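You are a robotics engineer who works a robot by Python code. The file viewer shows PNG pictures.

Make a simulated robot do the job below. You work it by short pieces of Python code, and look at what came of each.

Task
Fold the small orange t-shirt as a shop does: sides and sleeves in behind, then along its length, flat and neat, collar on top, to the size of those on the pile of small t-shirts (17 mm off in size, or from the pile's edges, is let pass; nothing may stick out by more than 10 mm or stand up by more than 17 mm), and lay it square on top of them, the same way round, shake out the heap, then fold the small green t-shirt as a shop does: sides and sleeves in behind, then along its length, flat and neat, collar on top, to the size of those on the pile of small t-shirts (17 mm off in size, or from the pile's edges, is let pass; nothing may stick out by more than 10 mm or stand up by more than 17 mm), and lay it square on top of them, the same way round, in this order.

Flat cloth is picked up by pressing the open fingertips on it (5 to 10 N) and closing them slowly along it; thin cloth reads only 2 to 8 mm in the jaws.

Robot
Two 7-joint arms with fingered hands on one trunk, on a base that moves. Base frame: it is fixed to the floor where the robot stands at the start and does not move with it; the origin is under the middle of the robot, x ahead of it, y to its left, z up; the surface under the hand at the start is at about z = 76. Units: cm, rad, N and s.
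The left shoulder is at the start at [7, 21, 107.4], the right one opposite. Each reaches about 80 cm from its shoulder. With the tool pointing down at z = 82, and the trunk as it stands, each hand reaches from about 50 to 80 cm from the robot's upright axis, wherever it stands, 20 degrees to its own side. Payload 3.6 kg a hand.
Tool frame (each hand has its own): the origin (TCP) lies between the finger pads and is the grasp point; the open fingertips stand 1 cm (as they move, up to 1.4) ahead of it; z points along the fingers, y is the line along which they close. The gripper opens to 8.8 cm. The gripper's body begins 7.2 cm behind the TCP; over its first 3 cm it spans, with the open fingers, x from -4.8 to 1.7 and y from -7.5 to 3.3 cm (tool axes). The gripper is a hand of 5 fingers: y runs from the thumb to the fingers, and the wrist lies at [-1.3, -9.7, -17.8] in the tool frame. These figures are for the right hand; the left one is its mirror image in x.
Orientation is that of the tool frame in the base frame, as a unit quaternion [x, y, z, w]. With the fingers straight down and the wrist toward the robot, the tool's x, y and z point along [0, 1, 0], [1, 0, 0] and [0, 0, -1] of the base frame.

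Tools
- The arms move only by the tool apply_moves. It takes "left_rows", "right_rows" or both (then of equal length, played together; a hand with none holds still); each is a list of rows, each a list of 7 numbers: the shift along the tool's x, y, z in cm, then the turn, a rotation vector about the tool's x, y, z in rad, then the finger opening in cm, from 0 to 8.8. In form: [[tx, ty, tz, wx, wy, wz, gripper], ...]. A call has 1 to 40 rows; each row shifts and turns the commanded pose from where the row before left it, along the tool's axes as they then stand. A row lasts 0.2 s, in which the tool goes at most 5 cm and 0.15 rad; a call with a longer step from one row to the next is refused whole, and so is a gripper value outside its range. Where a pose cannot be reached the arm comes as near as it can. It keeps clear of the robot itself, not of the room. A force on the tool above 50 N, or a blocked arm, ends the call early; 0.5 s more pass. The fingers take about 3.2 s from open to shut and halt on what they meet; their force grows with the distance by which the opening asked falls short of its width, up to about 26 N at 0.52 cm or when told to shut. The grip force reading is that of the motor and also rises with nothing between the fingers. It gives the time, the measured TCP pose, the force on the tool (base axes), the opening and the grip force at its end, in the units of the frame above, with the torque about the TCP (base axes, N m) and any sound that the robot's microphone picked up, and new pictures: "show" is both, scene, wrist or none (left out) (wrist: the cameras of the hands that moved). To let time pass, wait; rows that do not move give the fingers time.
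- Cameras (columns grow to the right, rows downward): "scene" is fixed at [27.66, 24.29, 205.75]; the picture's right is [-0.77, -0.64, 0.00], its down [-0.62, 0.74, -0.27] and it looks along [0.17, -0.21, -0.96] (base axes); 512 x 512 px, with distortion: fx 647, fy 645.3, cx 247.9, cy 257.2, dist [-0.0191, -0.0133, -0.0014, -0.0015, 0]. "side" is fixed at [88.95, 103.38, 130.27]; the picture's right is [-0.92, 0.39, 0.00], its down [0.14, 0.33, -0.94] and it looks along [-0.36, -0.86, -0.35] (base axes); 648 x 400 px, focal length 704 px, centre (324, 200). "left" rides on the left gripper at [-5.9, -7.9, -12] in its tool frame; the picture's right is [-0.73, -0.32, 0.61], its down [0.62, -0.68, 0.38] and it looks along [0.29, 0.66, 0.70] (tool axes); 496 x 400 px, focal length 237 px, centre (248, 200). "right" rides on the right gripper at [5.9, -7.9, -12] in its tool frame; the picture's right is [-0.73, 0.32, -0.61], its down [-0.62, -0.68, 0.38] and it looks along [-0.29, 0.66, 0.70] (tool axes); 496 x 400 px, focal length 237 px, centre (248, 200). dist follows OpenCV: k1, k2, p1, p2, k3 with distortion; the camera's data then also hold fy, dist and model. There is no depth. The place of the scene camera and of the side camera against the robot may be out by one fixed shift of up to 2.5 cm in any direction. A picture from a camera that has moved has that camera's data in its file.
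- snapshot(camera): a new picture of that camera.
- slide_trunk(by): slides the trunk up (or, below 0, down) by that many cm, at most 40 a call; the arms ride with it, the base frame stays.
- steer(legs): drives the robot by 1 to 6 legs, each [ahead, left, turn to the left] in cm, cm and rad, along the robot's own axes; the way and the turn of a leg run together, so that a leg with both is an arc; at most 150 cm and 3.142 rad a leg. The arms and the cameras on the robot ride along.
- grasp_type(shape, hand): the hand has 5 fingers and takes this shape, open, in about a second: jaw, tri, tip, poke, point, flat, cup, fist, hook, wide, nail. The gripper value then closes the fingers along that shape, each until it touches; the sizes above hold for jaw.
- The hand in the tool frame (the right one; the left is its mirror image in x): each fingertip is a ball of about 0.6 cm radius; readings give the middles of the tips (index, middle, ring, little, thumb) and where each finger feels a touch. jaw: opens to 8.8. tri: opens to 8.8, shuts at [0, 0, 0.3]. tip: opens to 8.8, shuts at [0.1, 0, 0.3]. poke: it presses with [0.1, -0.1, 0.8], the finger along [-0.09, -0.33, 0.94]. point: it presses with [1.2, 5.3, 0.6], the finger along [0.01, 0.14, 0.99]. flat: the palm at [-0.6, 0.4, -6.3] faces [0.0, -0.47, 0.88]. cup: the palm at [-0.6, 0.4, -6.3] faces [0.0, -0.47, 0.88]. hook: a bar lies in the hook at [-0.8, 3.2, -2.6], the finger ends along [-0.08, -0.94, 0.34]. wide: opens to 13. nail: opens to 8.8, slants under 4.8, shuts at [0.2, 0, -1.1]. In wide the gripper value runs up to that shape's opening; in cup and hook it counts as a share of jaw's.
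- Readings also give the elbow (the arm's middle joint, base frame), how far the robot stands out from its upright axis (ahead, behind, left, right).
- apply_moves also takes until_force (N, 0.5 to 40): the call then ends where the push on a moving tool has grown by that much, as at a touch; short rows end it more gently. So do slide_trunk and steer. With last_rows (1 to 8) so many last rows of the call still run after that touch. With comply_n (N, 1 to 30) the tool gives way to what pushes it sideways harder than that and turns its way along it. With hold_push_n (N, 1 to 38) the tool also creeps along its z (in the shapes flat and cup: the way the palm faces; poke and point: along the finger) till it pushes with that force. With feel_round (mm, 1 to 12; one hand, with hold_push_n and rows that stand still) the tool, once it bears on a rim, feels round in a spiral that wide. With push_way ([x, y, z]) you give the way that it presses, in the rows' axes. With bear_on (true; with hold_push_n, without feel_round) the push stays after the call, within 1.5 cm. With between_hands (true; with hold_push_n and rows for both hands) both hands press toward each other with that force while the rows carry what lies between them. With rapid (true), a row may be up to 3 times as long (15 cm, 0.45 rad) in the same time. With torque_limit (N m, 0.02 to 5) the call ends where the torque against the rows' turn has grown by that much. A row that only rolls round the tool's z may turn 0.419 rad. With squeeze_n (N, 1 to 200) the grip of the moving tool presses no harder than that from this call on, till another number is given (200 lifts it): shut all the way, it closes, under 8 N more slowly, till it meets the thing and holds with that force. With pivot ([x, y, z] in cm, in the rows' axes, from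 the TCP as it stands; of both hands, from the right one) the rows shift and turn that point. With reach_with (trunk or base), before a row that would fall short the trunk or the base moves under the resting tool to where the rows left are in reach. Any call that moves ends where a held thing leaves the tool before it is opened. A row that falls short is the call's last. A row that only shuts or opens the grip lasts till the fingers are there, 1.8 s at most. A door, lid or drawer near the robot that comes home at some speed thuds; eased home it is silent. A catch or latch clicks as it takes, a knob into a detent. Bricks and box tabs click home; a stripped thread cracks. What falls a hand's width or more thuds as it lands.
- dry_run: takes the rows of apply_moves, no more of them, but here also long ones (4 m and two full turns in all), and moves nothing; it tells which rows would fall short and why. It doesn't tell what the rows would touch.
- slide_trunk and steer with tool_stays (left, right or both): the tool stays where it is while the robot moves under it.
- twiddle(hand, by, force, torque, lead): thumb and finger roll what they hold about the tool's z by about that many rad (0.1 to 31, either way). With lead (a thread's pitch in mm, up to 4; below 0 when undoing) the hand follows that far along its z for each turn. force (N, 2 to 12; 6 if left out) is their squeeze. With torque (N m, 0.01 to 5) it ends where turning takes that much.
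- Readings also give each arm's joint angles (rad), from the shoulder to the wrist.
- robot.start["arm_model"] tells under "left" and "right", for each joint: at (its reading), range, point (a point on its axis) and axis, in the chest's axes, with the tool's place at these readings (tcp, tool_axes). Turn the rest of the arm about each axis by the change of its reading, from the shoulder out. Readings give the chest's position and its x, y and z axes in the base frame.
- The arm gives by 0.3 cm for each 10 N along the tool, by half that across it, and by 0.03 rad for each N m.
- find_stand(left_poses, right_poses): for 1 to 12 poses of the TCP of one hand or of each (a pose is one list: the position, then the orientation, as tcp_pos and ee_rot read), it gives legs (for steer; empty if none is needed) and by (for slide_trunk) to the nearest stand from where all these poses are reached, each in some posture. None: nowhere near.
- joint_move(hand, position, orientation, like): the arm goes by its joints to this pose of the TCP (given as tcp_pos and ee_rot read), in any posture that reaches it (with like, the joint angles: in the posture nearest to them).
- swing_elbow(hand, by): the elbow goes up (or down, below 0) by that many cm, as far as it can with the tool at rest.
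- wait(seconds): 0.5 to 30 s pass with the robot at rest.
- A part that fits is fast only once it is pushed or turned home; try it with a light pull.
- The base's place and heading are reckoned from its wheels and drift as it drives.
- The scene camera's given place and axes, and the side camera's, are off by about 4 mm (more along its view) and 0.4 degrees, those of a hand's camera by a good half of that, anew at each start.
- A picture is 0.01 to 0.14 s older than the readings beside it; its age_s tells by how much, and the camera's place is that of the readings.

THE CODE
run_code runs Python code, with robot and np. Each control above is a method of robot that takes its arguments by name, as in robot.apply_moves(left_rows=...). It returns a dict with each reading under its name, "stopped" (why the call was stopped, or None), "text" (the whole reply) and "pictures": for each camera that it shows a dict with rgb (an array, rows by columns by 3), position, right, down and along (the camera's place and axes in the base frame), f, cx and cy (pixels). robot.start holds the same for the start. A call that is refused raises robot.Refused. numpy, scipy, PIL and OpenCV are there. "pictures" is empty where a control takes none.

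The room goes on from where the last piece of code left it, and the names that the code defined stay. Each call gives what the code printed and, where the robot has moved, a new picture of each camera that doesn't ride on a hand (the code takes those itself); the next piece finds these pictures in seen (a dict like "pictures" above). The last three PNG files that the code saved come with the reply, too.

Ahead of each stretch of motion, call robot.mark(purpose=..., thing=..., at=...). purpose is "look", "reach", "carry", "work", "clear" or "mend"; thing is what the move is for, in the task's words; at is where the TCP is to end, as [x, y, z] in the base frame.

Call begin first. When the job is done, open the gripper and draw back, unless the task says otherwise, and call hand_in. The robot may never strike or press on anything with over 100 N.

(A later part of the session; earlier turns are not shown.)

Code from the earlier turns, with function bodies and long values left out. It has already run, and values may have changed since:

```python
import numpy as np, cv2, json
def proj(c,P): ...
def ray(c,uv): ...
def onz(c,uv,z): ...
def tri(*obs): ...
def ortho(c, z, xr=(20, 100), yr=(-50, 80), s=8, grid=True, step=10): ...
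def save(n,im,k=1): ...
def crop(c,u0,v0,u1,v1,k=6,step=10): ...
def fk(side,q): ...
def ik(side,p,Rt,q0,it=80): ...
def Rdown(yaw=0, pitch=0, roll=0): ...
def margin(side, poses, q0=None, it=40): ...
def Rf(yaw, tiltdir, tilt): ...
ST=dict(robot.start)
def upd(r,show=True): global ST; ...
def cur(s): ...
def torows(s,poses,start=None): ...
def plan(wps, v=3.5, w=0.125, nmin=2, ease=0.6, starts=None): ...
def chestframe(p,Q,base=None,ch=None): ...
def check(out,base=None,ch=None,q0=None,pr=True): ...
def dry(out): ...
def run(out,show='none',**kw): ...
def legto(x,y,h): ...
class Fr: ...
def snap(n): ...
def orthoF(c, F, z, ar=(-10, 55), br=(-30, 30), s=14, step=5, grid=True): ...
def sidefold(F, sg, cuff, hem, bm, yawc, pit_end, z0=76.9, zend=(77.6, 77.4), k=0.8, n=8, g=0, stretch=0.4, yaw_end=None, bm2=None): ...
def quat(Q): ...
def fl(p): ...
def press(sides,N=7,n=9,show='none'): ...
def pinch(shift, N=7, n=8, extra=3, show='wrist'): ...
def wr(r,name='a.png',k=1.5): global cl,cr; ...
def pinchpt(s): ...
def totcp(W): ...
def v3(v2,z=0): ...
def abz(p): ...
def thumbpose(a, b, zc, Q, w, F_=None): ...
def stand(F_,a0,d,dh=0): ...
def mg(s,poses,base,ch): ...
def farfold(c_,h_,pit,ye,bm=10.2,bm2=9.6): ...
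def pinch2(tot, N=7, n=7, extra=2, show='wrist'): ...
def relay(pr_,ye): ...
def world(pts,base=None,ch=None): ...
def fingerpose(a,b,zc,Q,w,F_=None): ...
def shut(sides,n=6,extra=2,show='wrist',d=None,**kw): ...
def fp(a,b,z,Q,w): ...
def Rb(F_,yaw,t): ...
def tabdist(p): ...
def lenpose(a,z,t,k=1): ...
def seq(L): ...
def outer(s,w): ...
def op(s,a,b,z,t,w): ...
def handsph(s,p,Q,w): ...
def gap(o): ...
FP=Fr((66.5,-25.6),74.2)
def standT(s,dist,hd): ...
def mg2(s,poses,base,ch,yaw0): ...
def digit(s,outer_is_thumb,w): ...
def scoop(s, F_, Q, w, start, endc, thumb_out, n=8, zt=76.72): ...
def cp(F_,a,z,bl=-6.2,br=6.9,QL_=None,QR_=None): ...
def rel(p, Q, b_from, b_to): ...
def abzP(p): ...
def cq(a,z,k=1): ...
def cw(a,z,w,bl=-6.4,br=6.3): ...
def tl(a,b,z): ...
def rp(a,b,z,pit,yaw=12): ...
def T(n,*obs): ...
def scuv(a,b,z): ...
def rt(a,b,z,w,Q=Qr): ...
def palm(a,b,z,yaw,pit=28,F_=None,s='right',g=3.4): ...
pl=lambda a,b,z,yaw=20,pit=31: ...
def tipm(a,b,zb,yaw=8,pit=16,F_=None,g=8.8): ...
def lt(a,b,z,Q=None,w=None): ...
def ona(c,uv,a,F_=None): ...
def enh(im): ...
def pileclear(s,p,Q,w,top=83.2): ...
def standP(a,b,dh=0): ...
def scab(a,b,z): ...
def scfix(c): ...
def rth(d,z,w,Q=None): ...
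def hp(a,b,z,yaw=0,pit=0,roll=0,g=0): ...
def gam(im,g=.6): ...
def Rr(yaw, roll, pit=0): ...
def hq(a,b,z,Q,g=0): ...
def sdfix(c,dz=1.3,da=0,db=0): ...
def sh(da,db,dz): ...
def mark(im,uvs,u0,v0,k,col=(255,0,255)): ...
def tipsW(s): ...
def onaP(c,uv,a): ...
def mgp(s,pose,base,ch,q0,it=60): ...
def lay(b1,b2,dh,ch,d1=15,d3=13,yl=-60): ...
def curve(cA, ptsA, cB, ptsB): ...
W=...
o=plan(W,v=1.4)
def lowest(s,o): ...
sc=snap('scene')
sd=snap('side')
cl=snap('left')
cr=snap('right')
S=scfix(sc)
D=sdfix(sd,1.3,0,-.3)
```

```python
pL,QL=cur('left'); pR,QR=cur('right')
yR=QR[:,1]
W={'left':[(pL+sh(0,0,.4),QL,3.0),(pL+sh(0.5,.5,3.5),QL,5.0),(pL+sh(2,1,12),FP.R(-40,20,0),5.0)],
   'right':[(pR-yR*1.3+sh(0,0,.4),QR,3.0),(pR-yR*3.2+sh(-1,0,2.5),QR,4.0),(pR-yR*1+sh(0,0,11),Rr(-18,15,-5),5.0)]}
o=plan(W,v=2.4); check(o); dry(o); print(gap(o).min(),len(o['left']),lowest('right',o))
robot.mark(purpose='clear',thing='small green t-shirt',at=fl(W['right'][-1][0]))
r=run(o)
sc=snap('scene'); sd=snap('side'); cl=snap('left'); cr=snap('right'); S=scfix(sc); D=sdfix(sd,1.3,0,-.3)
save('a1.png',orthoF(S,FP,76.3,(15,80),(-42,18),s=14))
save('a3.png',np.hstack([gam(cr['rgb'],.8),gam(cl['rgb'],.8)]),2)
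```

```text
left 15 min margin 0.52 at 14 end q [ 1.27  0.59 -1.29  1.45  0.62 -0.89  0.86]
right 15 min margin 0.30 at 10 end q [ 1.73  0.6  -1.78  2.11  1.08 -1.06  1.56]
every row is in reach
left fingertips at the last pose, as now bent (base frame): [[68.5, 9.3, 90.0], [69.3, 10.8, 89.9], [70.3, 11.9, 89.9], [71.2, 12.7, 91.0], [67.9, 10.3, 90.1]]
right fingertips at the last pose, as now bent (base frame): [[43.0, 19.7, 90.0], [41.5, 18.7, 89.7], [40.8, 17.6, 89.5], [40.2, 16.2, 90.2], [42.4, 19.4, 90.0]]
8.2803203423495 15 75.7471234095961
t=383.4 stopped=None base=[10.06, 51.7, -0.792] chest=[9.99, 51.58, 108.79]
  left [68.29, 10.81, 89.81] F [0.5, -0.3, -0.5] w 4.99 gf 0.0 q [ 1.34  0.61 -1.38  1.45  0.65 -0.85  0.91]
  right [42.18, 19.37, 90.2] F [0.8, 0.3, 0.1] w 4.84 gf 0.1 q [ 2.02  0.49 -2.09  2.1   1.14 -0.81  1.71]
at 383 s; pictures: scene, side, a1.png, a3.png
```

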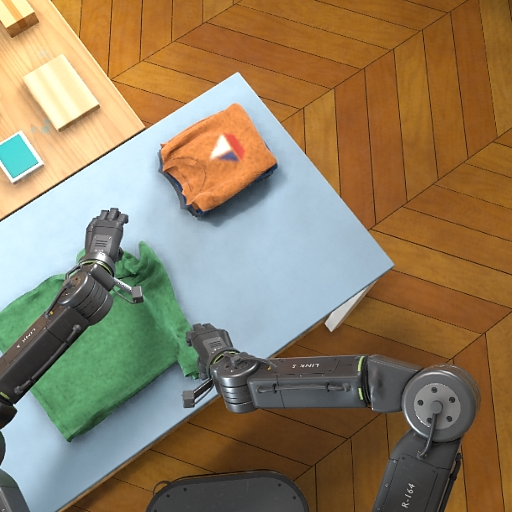

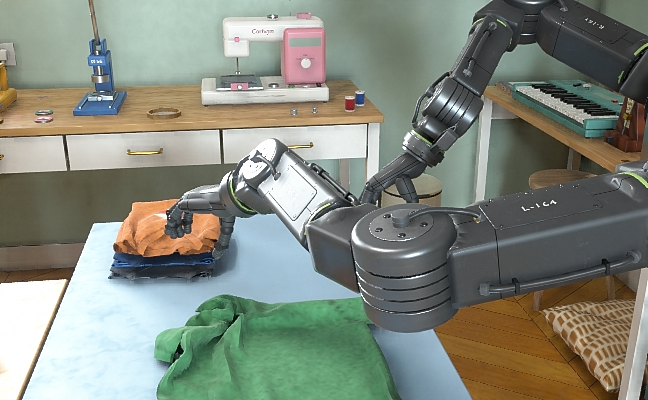

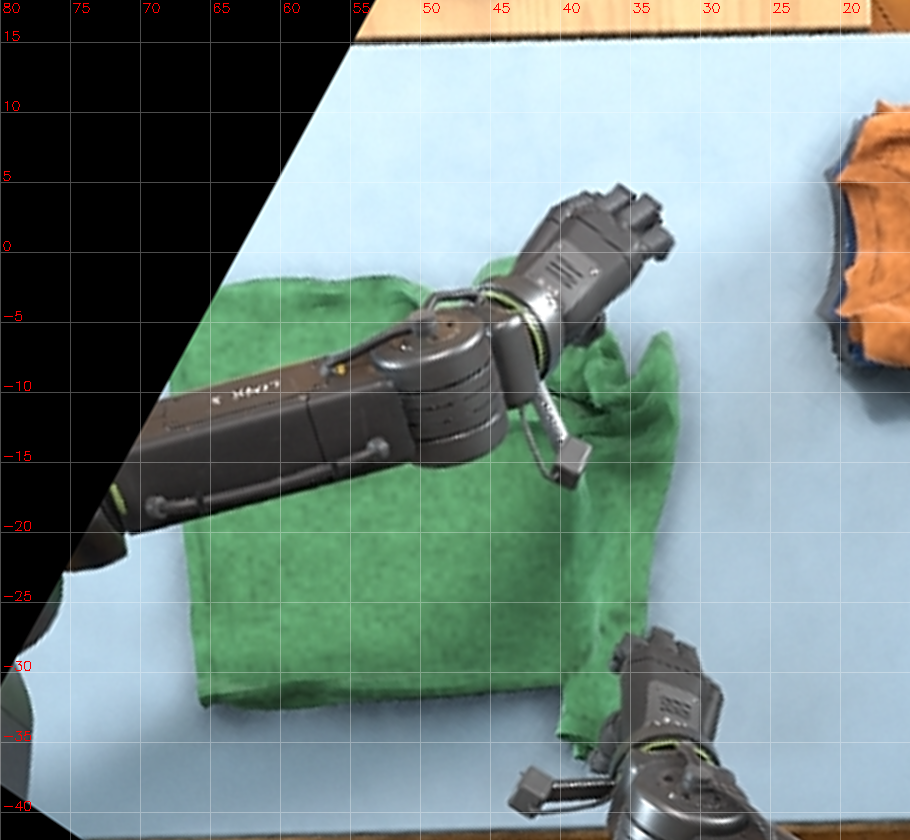

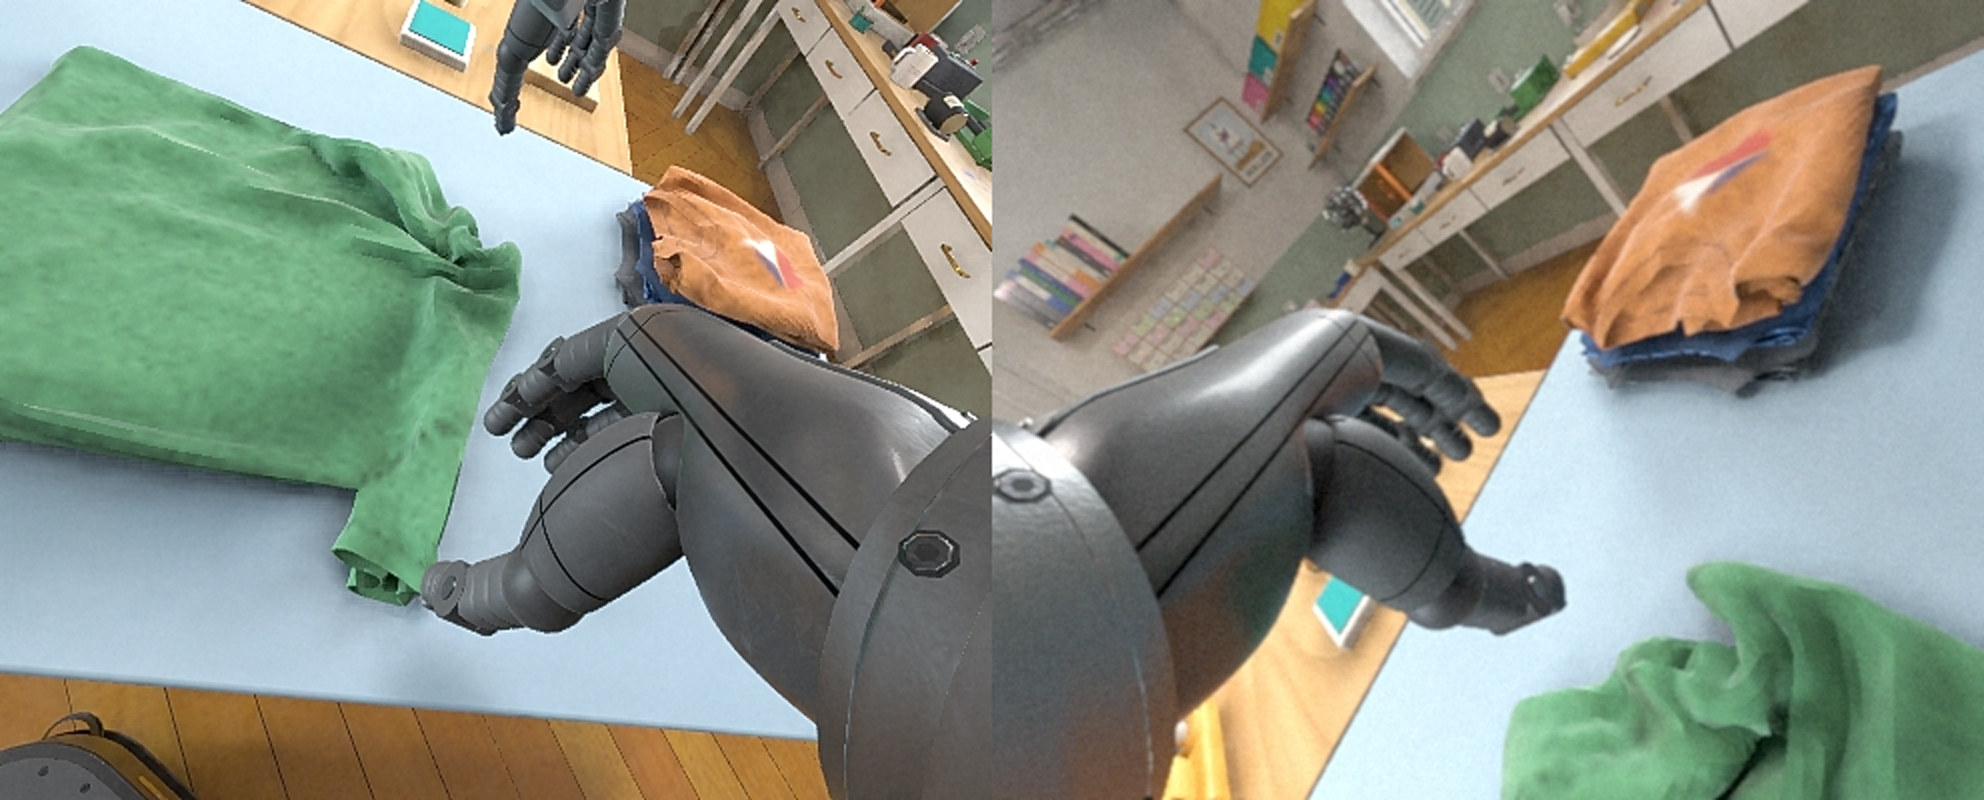

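```python
S1=standP(58,-73.5,0); leg=legto(*S1); print(leg)
robot.mark(purpose='mend',thing='small green t-shirt',at=fl(FP.P(64,-30,77)))
r=upd(robot.steer(legs=[leg]))
bs=ST['robot x, y, heading']; print(FP.ab(np.r_[bs[:2],0]),np.degrees(bs[2])-FP.h)
print(abzP(cur('left')[0]),abzP(cur('right')[0]))
sc=snap('scene'); sd=snap('side'); cl=snap('left'); cr=snap('right'); S=scfix(sc); D=sdfix(sd,1.3,0,-.3)
save('a1.png',orthoF(S,FP,76.3,(15,80),(-42,18),s=14))
save('a3.png',np.hstack([gam(cr['rgb'],.8),gam(cl['rgb'],.8)]),2)
```

```text
[2.0746736871401588, -0.5106082088127442, 0.516237978184896]
t=385.5 stopped=None base=[11.16, 50.44, -0.271] chest=[11.62, 50.23, 108.79]
  left [82.52, 44.51, 89.81] F [0.6, 0.4, 1.0] w 4.99 gf 0.1 q [ 1.34  0.61 -1.38  1.45  0.65 -0.85  0.91]
  right [55.69, 38.74, 90.25] F [0.1, 0.6, -0.2] w 4.84 gf 0.2 q [ 2.02  0.49 -2.09  2.1   1.14 -0.81  1.71]
[ 58.1  -73.95] 0.2728437519546869
[71.82 -3.67 89.81] [ 58.97 -27.92  90.25]
at 386 s; pictures: scene, side, a1.png, a3.png
```

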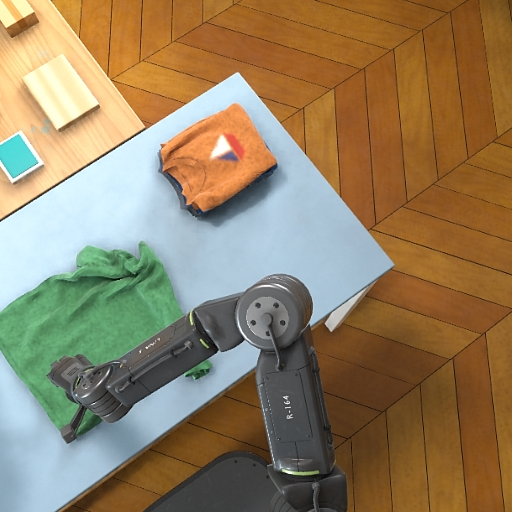

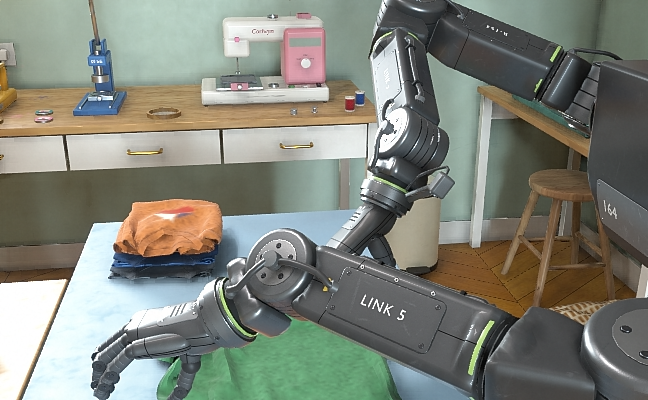

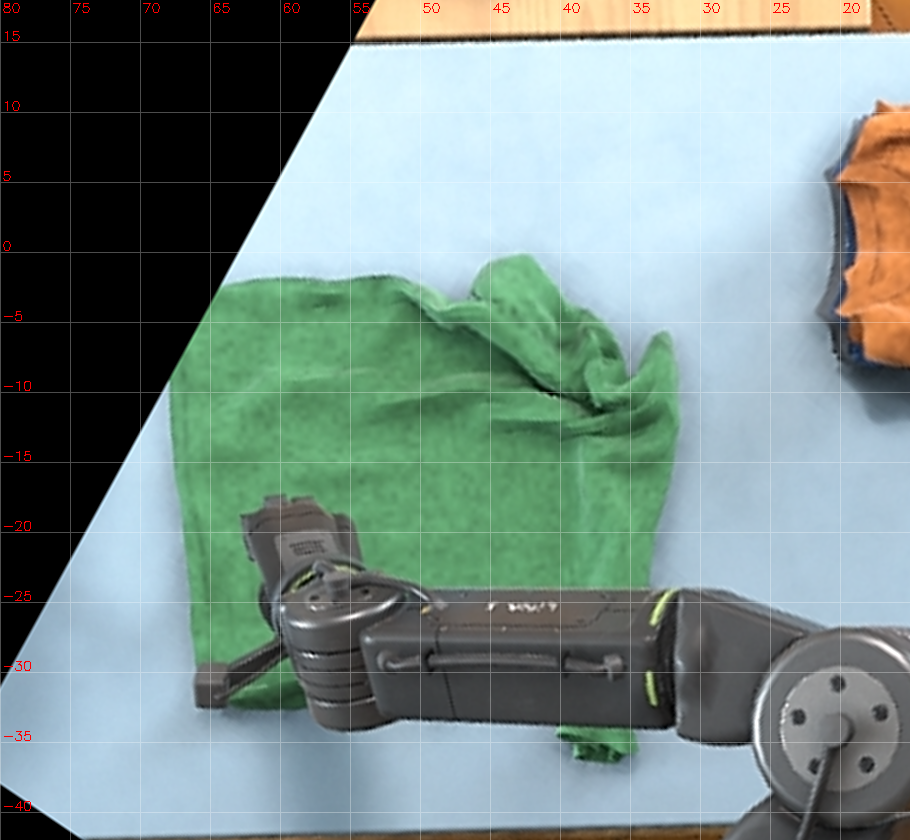

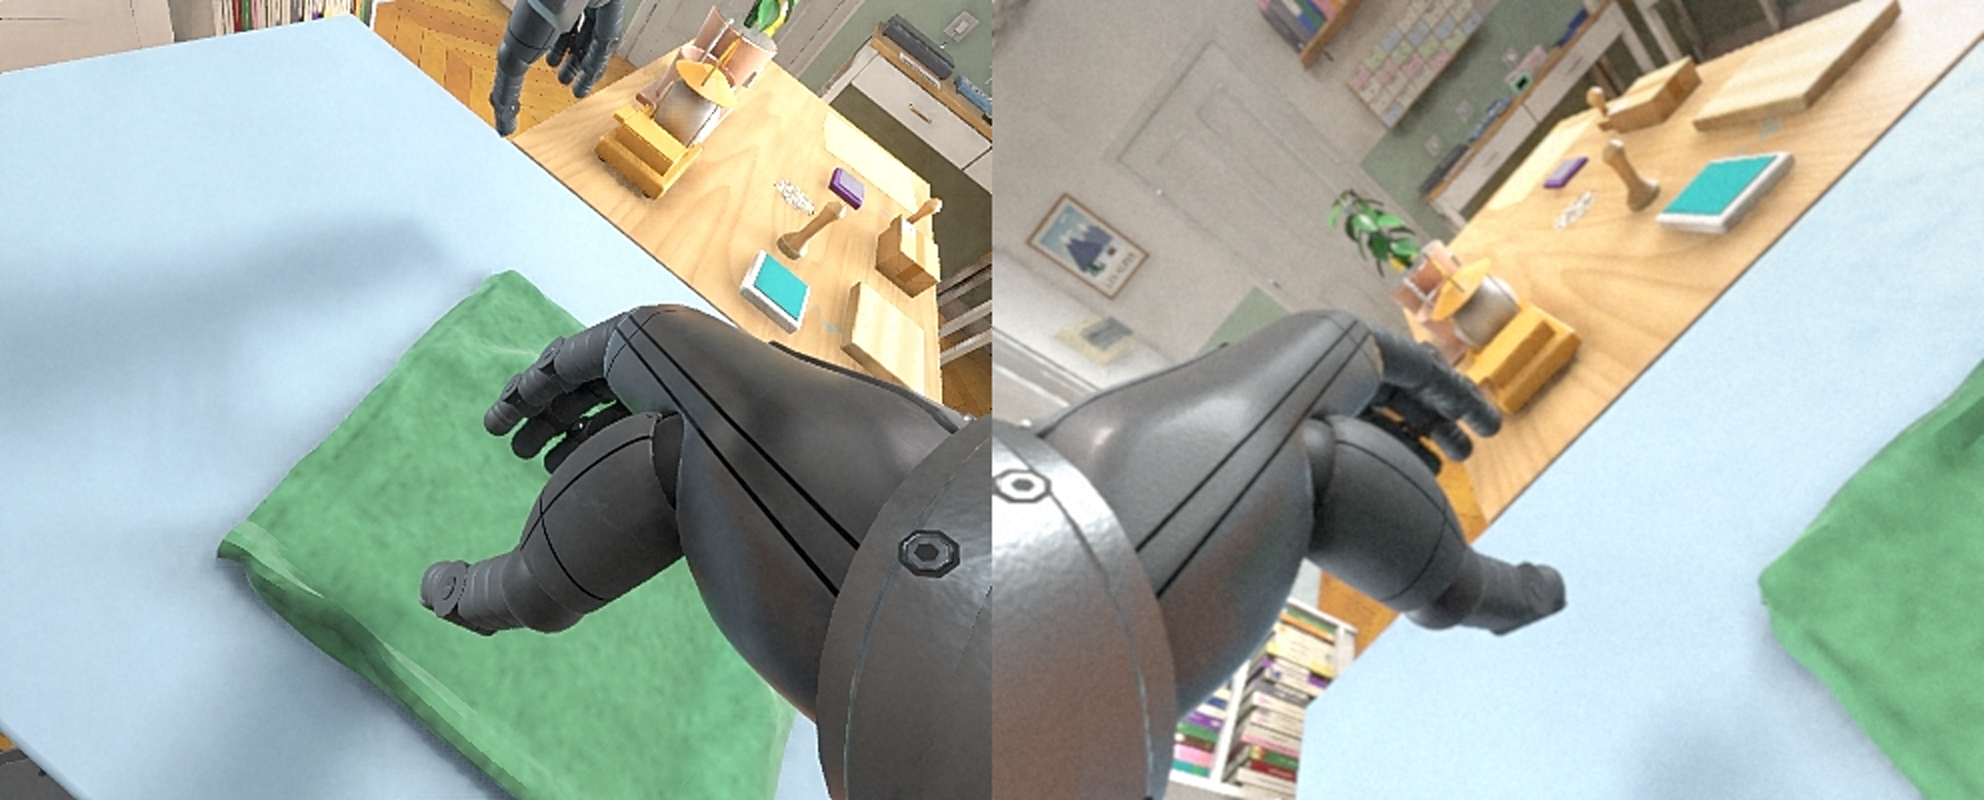

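```python
T('far corner',(cr,(252,135)),(cl,(385,289)))
for z in (76.0,76.6,77.2):
    print(z,'far',abzP(onz(cl,(385,289),z)).round(1),abzP(onz(cr,(252,135),z)).round(1),'near',abzP(onz(cr,(109,277),z)).round(1),abzP(onz(cr,(124,262),z)).round(1))
save('a1.png',orthoF(cr,FP,76.3,(45,75),(-38,3),s=22))
save('a2.png',orthoF(cl,FP,76.3,(50,75),(-15,3),s=22))
save('a3.png',crop(gam(cr['rgb'],.8),90,230,270,400,k=5))
```

```text
far corner [68.22 -3.81 77.29] [0.34 0.34]
76.0 far [67.9 -2.8 76. ] [68.9 -2.6 76. ] near [ 66.4 -33.1  76. ] [ 66.6 -31.2  76. ]
76.6 far [67.9 -3.2 76.6] [68.7 -3.3 76.6] near [ 66.3 -33.1  76.6] [ 66.5 -31.3  76.6]
77.2 far [67.9 -3.5 77.2] [68.5 -4.  77.2] near [ 66.2 -33.2  77.2] [ 66.3 -31.3  77.2]
at 386 s; pictures: a1.png, a2.png, a3.png
```

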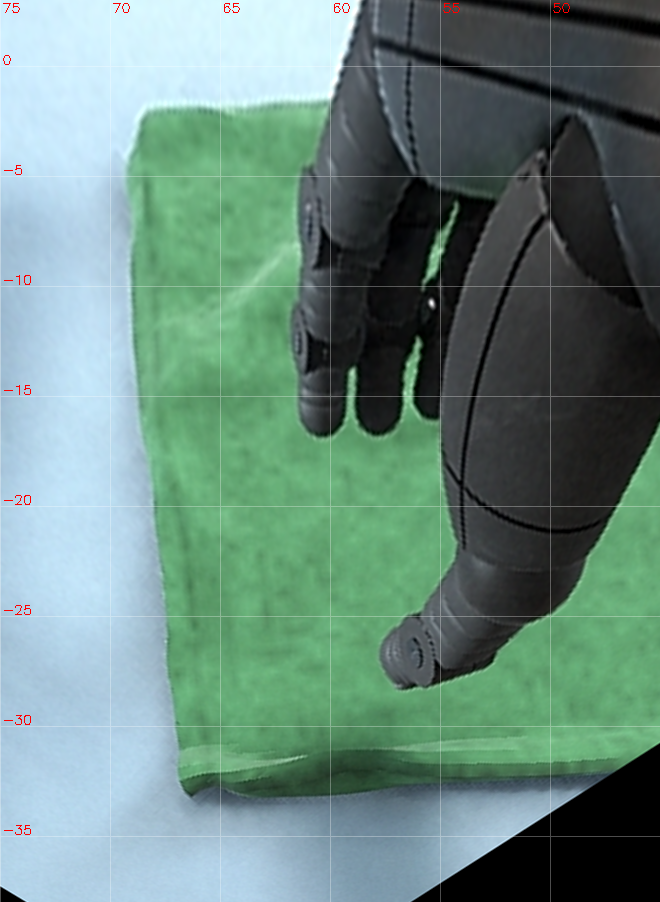

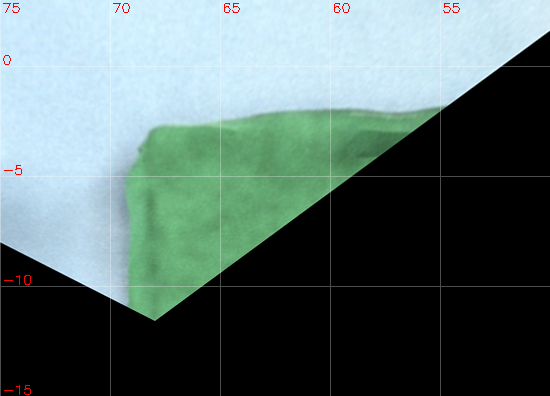

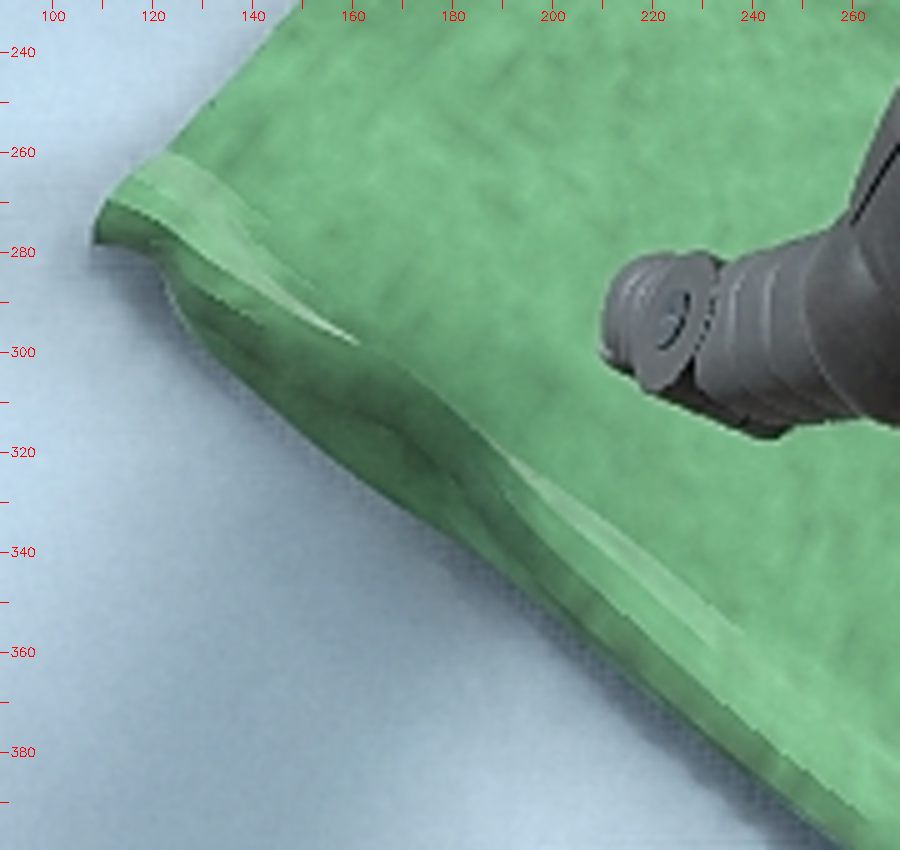

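```python
qL0=ST['left_joint angles']; qR0=ST['right_joint angles']
def pathm(s,poses,B,ch,q0):
    q=ik(s,*chestframe(*poses[0][:2],B,ch),q0,80)[0]
    return margin(s,[chestframe(*x[:2],B,ch) for x in poses],q,30)
for ab,bb,ch in ((58,-66,104),(58,-68,104),(54,-66,104),(58,-66,108),(58,-70,102),(58,-73.9,102)):
    B=standP(ab,bb)
    for yl,rl in ((-65,0),(-65,12),(-55,15)):
        Lp=[hp(66.2,-5.2,76.6,yl,0,rl),hp(60,-4.5,92,yl,15,rl),hp(54,-3.5,108,yl,25,rl),hp(50,-3,122,yl,35,rl)]
        print(ab,bb,ch,yl,rl,pathm('left',Lp,B,ch,qL0)[0].round(2),end=' | ')
    print()
    for yr,rr in ((80,0),(70,0),(70,10)):
        Rp=[hp(64,-30.5,76.6,yr,0,rr),hp(59,-30,92,yr,10,rr),hp(54,-29,108,yr,20,rr),hp(50,-28.5,122,yr,30,rr)]
        print('     R',yr,rr,pathm('right',Rp,B,ch,qR0)[0].round(2),end=' | ')
    print()
```

```text
58 -66 104 -65 0 [0.51 0.52 0.47 0.41] | 58 -66 104 -65 12 [0.61 0.62 0.56 0.53] | 58 -66 104 -55 15 [0.58 0.57 0.52 0.53] | 
     R 80 0 [0.37 0.19 0.34 0.26] |      R 70 0 [0.31 0.12 0.26 0.34] |      R 70 10 [0.39 0.21 0.34 0.28] | 
58 -68 104 -65 0 [0.48 0.5  0.44 0.37] | 58 -68 104 -65 12 [0.61 0.62 0.55 0.52] | 58 -68 104 -55 15 [0.6  0.59 0.54 0.55] | 
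     R 80 0 [0.44 0.27 0.41 0.25] |      R 70 0 [0.38 0.19 0.32 0.34] |      R 70 10 [0.46 0.28 0.41 0.27] | 
54 -66 104 -65 0 [0.49 0.5  0.44 0.39] | 54 -66 104 -65 12 [0.62 0.62 0.55 0.51] | 54 -66 104 -55 15 [0.61 0.59 0.53 0.53] | 
     R 80 0 [0.45 0.25 0.36 0.32] |      R 70 0 [0.4  0.18 0.27 0.4 ] |      R 70 10 [0.48 0.26 0.36 0.34] | 
58 -66 108 -65 0 [0.55 0.57 0.51 0.48] | 58 -66 108 -65 12 [0.67 0.68 0.61 0.59] | 58 -66 108 -55 15 [0.64 0.61 0.54 0.55] | 
     R 80 0 [0.42 0.19 0.27 0.31] |      R 70 0 [0.37 0.11 0.18 0.41] |      R 70 10 [0.45 0.2  0.27 0.33] | 
58 -70 102 -65 0 [ 0.44  0.45  0.38 -0.93] | 58 -70 102 -65 12 [0.57 0.58 0.52 0.43] | 58 -70 102 -55 15 [0.58 0.59 0.54 0.51] | 
     R 80 0 [0.49 0.35 0.38 0.22] |      R 70 0 [0.43 0.27 0.43 0.31] |      R 70 10 [0.52 0.37 0.39 0.23] | 
58 -73.9 102 -65 0 [ 0.36  0.38 -0.37 -5.18] | 58 -73.9 102 -65 12 [ 0.54  0.55  0.47 -1.51] | 58 -73.9 102 -55 15 [0.6  0.61 0.56 0.28] | 
     R 80 0 [0.6  0.51 0.35 0.2 ] |      R 70 0 [0.57 0.42 0.44 0.29] |      R 70 10 [0.62 0.53 0.36 0.21] |
at 386 s; pictures: none, as the robot has not moved
```

```python
QLh=FP.R(-65,0,10); QRh=FP.R(75,0,0)
W={'left':[(FP.P(67,-4.8,83),FP.R(-55,6,8),4.5),(FP.P(66.2,-5.3,78.3),QLh,4.5)],
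   'right':[(FP.P(63,-29.8,84),FP.R(60,0,3),4.5),(FP.P(64.0,-30.4,78.6),QRh,4.5)]}
o=plan(W,v=2.5); check(o); dry(o); print(gap(o).min(),len(o['left']),lowest('left',o),lowest('right',o))
robot.mark(purpose='reach',thing='small green t-shirt',at=fl(W['right'][-1][0]))
r=run(o)
cl=snap('left'); cr=snap('right')
for s in ('left','right'): print(s,[abzP(t).round(1).tolist() for t in tipsW(s)])
save('a3.png',np.hstack([gam(cr['rgb'],.8),gam(cl['rgb'],.8)]),2)
```

```text
left 11 min margin 0.55 at 10 end q [ 1.26  0.28 -1.36  0.79  1.61 -0.86 -0.85]
right 11 min margin 0.43 at 0 end q [ 1.32  0.46 -1.68  1.84  1.2  -0.78  0.16]
every row is in reach
left fingertips at the last pose, as now bent (base frame): [[79.5, 36.4, 78.0], [80.9, 36.6, 78.2], [82.2, 36.8, 78.7], [83.3, 36.8, 80.0], [79.0, 42.6, 78.1]]
right fingertips at the last pose, as now bent (base frame): [[55.8, 47.2, 78.3], [57.0, 46.4, 78.3], [58.2, 45.7, 78.6], [59.5, 45.2, 79.6], [53.1, 41.6, 78.4]]
7.08929480746595 11 77.1162143605641 77.5
t=388.3 stopped=None base=[11.16, 50.44, -0.271] chest=[11.64, 50.2, 108.78]
  left [79.41, 39.48, 78.32] F [0.8, 1.1, 0.3] w 4.55 gf 0.1 q [ 1.28  0.3  -1.4   0.81  1.65 -0.84 -0.83]
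  right [54.73, 44.24, 78.62] F [0.4, 0.0, -0.1] w 4.47 gf 0.1 q [ 1.81  0.27 -2.25  1.85  1.28 -0.3   0.5 ]
left [[63.3, -4.5, 77.9], [63.9, -3.1, 78.2], [64.5, -2.0, 78.6], [64.7, -1.0, 79.9], [68.8, -6.5, 78.0]]
right [[66.8, -30.2, 78.3], [66.5, -28.7, 78.4], [66.2, -27.4, 78.6], [66.1, -26.2, 79.6], [61.1, -31.1, 78.4]]
at 388 s; pictures: scene, side, a3.png
```

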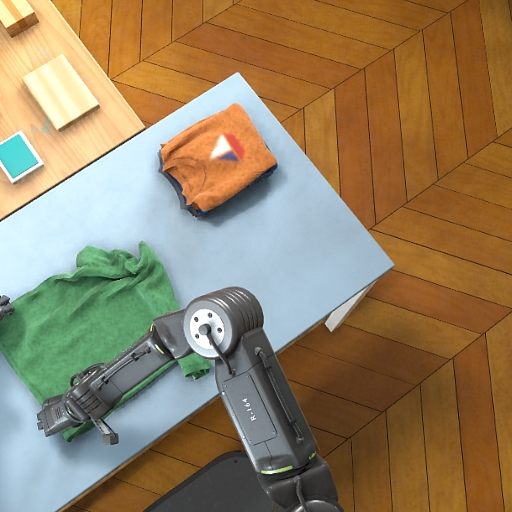

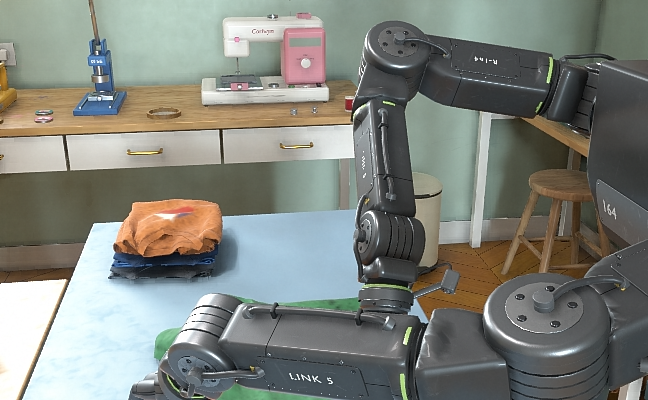

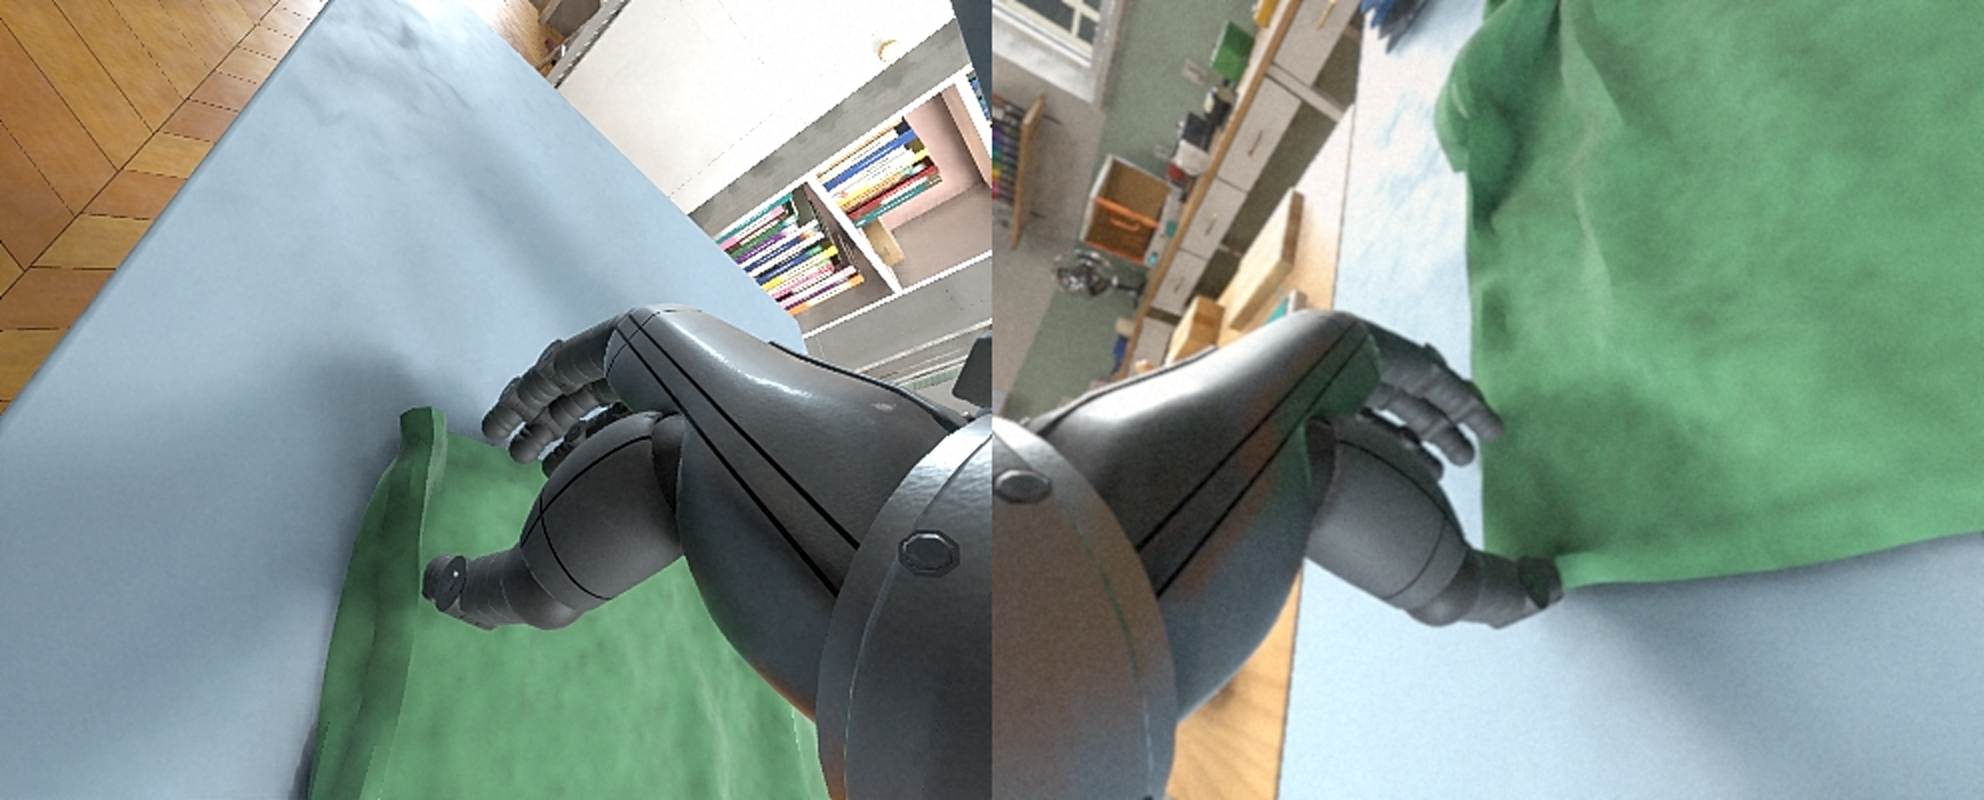

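```python
W={'left':[(FP.P(66.3,-5.7,77.2),QLh,4.5)],'right':[(FP.P(64.1,-30.4,77.2),QRh,4.5)]}
o=plan(W,v=1.0,ease=0); r=run(o)
r=press(['left','right'],7,6)
r=pinch2({'left':0,'right':0},7,7,2,'none')
cl=snap('left'); cr=snap('right')
print(abzP(cur('left')[0]),abzP(cur('right')[0]))
save('a3.png',np.hstack([gam(cr['rgb'],.8),gam(cl['rgb'],.8)]),2)
```

```text
t=389.4 stopped=None base=[11.16, 50.44, -0.271] chest=[11.63, 50.2, 108.79]
  left [79.07, 39.77, 77.22] F [0.1, 0.6, 1.2] w 4.55 gf 0.0 q [ 1.26  0.31 -1.4   0.83  1.63 -0.83 -0.84]
  right [54.66, 44.36, 77.22] F [0.6, -0.3, 0.9] w 4.47 gf 0.0 q [ 1.75  0.28 -2.23  1.84  1.19 -0.32  0.54]
t=390.9 stopped=None base=[11.16, 50.44, -0.271] chest=[11.42, 50.23, 108.8]
  left [79.07, 39.69, 77.15] F [-1.2, 0.7, 8.2] w 4.47 gf 0.0 q [ 1.26  0.3  -1.39  0.81  1.64 -0.83 -0.86]
  right [54.64, 44.38, 77.16] F [0.9, -0.5, 8.7] w 4.55 gf 0.0 q [ 1.75  0.27 -2.24  1.83  1.19 -0.31  0.53]
t=395.9 stopped=None base=[11.16, 50.44, -0.271] chest=[11.43, 50.23, 108.79]
  left [79.14, 39.67, 77.15] F [1.7, -0.9, 7.2] w 0.57 gf 26.4 q [ 1.26  0.29 -1.39  0.81  1.64 -0.83 -0.86]
  right [54.62, 44.45, 77.11] F [-0.9, 1.3, 8.4] w 0.65 gf 26.5 q [ 1.74  0.28 -2.23  1.83  1.18 -0.31  0.53]
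[66.25 -5.61 77.15] [ 64.17 -30.5   77.11]
at 396 s; pictures: scene, side, a3.png
```

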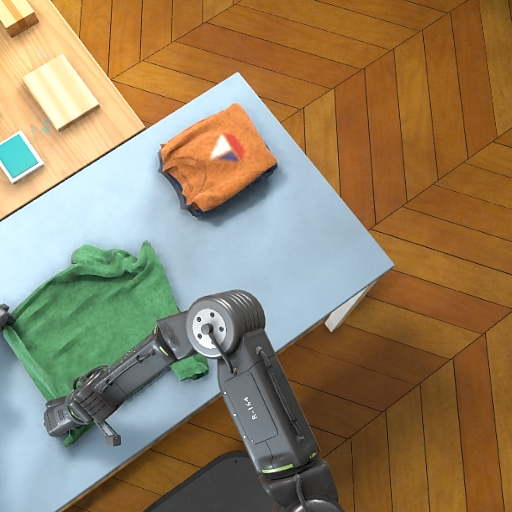

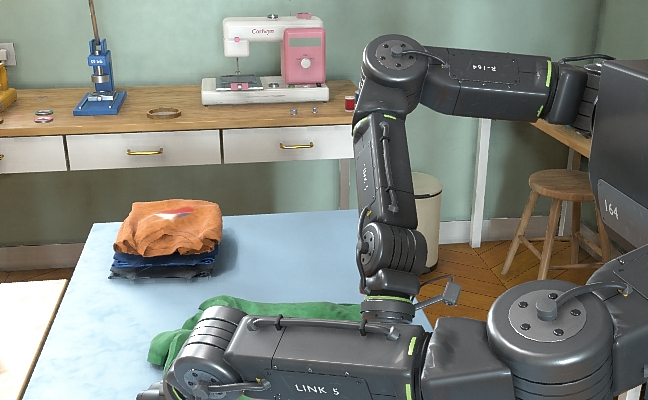

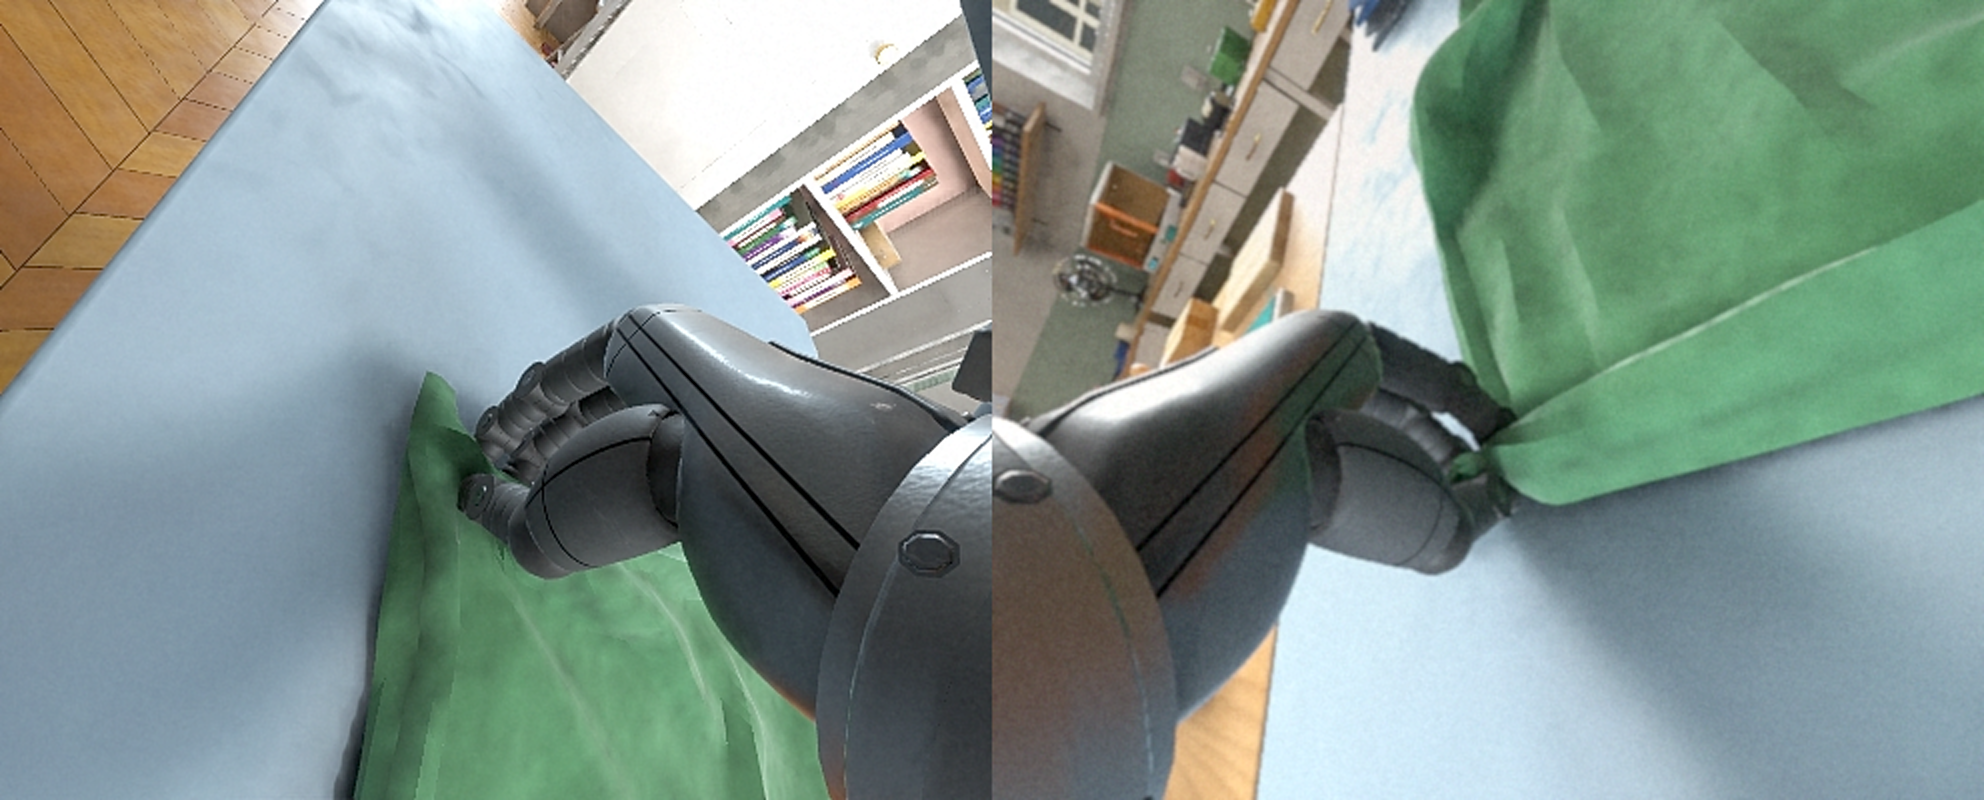

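```python
L0=abzP(pinchpt('left')); R0=abzP(pinchpt('right')); print(L0,R0)
W={'left':[hp(65.3,-5.4,81,-65,2,10),hp(59,-6.3,95,-62,14,12),hp(53,-7.6,110,-58,24,15),hp(49,-8.5,123,-55,32,15)],
   'right':[hp(64.5,-30.3,81,75,0,0),hp(58.6,-31.3,95,73,3,4),hp(53,-32.6,110,68,14,8),hp(49,-33.5,123,62,24,8)]}
o=plan(W,v=3.0); check(o); dry(o); print(gap(o).min(),len(o['left']))
```

```text
[65.7  -5.36 77.15] [ 64.75 -30.35  77.12]
left 19 min margin 0.56 at 1 end q [ 1.88  0.18 -1.26  1.11  1.37 -0.84  0.09]
right 19 min margin 0.31 at 18 end q [ 1.97  1.01 -1.15  1.93  2.19 -1.1   0.08]
every row is in reach
left fingertips at the last pose, as now bent (base frame): [[70.8, 23.0, 122.2], [72.6, 23.8, 122.6], [73.6, 24.9, 123.0], [74.3, 25.6, 124.2], [71.4, 24.1, 122.3]]
right fingertips at the last pose, as now bent (base frame): [[47.6, 31.8, 122.7], [48.7, 30.6, 122.5], [49.4, 29.3, 122.4], [50.2, 28.3, 123.2], [47.1, 30.5, 122.4]]
6.539763157819416 19
at 396 s; pictures: scene, side
```

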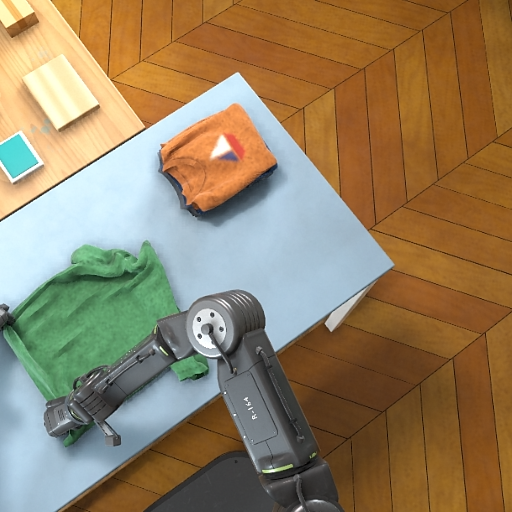

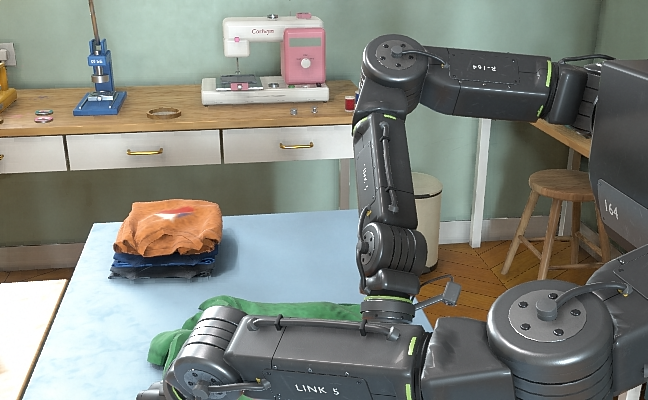

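```python
robot.mark(purpose='mend',thing='small green t-shirt',at=fl(W['right'][-1][0]))
r=run(o)
sc=snap('scene'); sd=snap('side'); cl=snap('left'); cr=snap('right'); S=scfix(sc); D=sdfix(sd,1.3,0,-.3)
save('a1.png',crop(sd,140,0,480,400,k=2,step=20))
save('a3.png',np.hstack([gam(cr['rgb'],.8),gam(cl['rgb'],.8)]),2)
```

```text
t=401.4 stopped=None base=[11.16, 50.44, -0.271] chest=[11.54, 50.09, 108.82]
  left [71.47, 24.28, 122.21] F [0.2, 0.1, 0.8] w 0.31 gf 25.7 q [ 1.87  0.19 -1.24  1.14  1.33 -0.86  0.1 ]
  right [47.36, 30.47, 122.52] F [0.6, 0.5, -0.1] w 0.05 gf 25.8 q [ 2.33  1.04 -1.6   1.94  2.38 -0.95 -0.05]
at 404 s; pictures: scene, side, a1.png, a3.png
```

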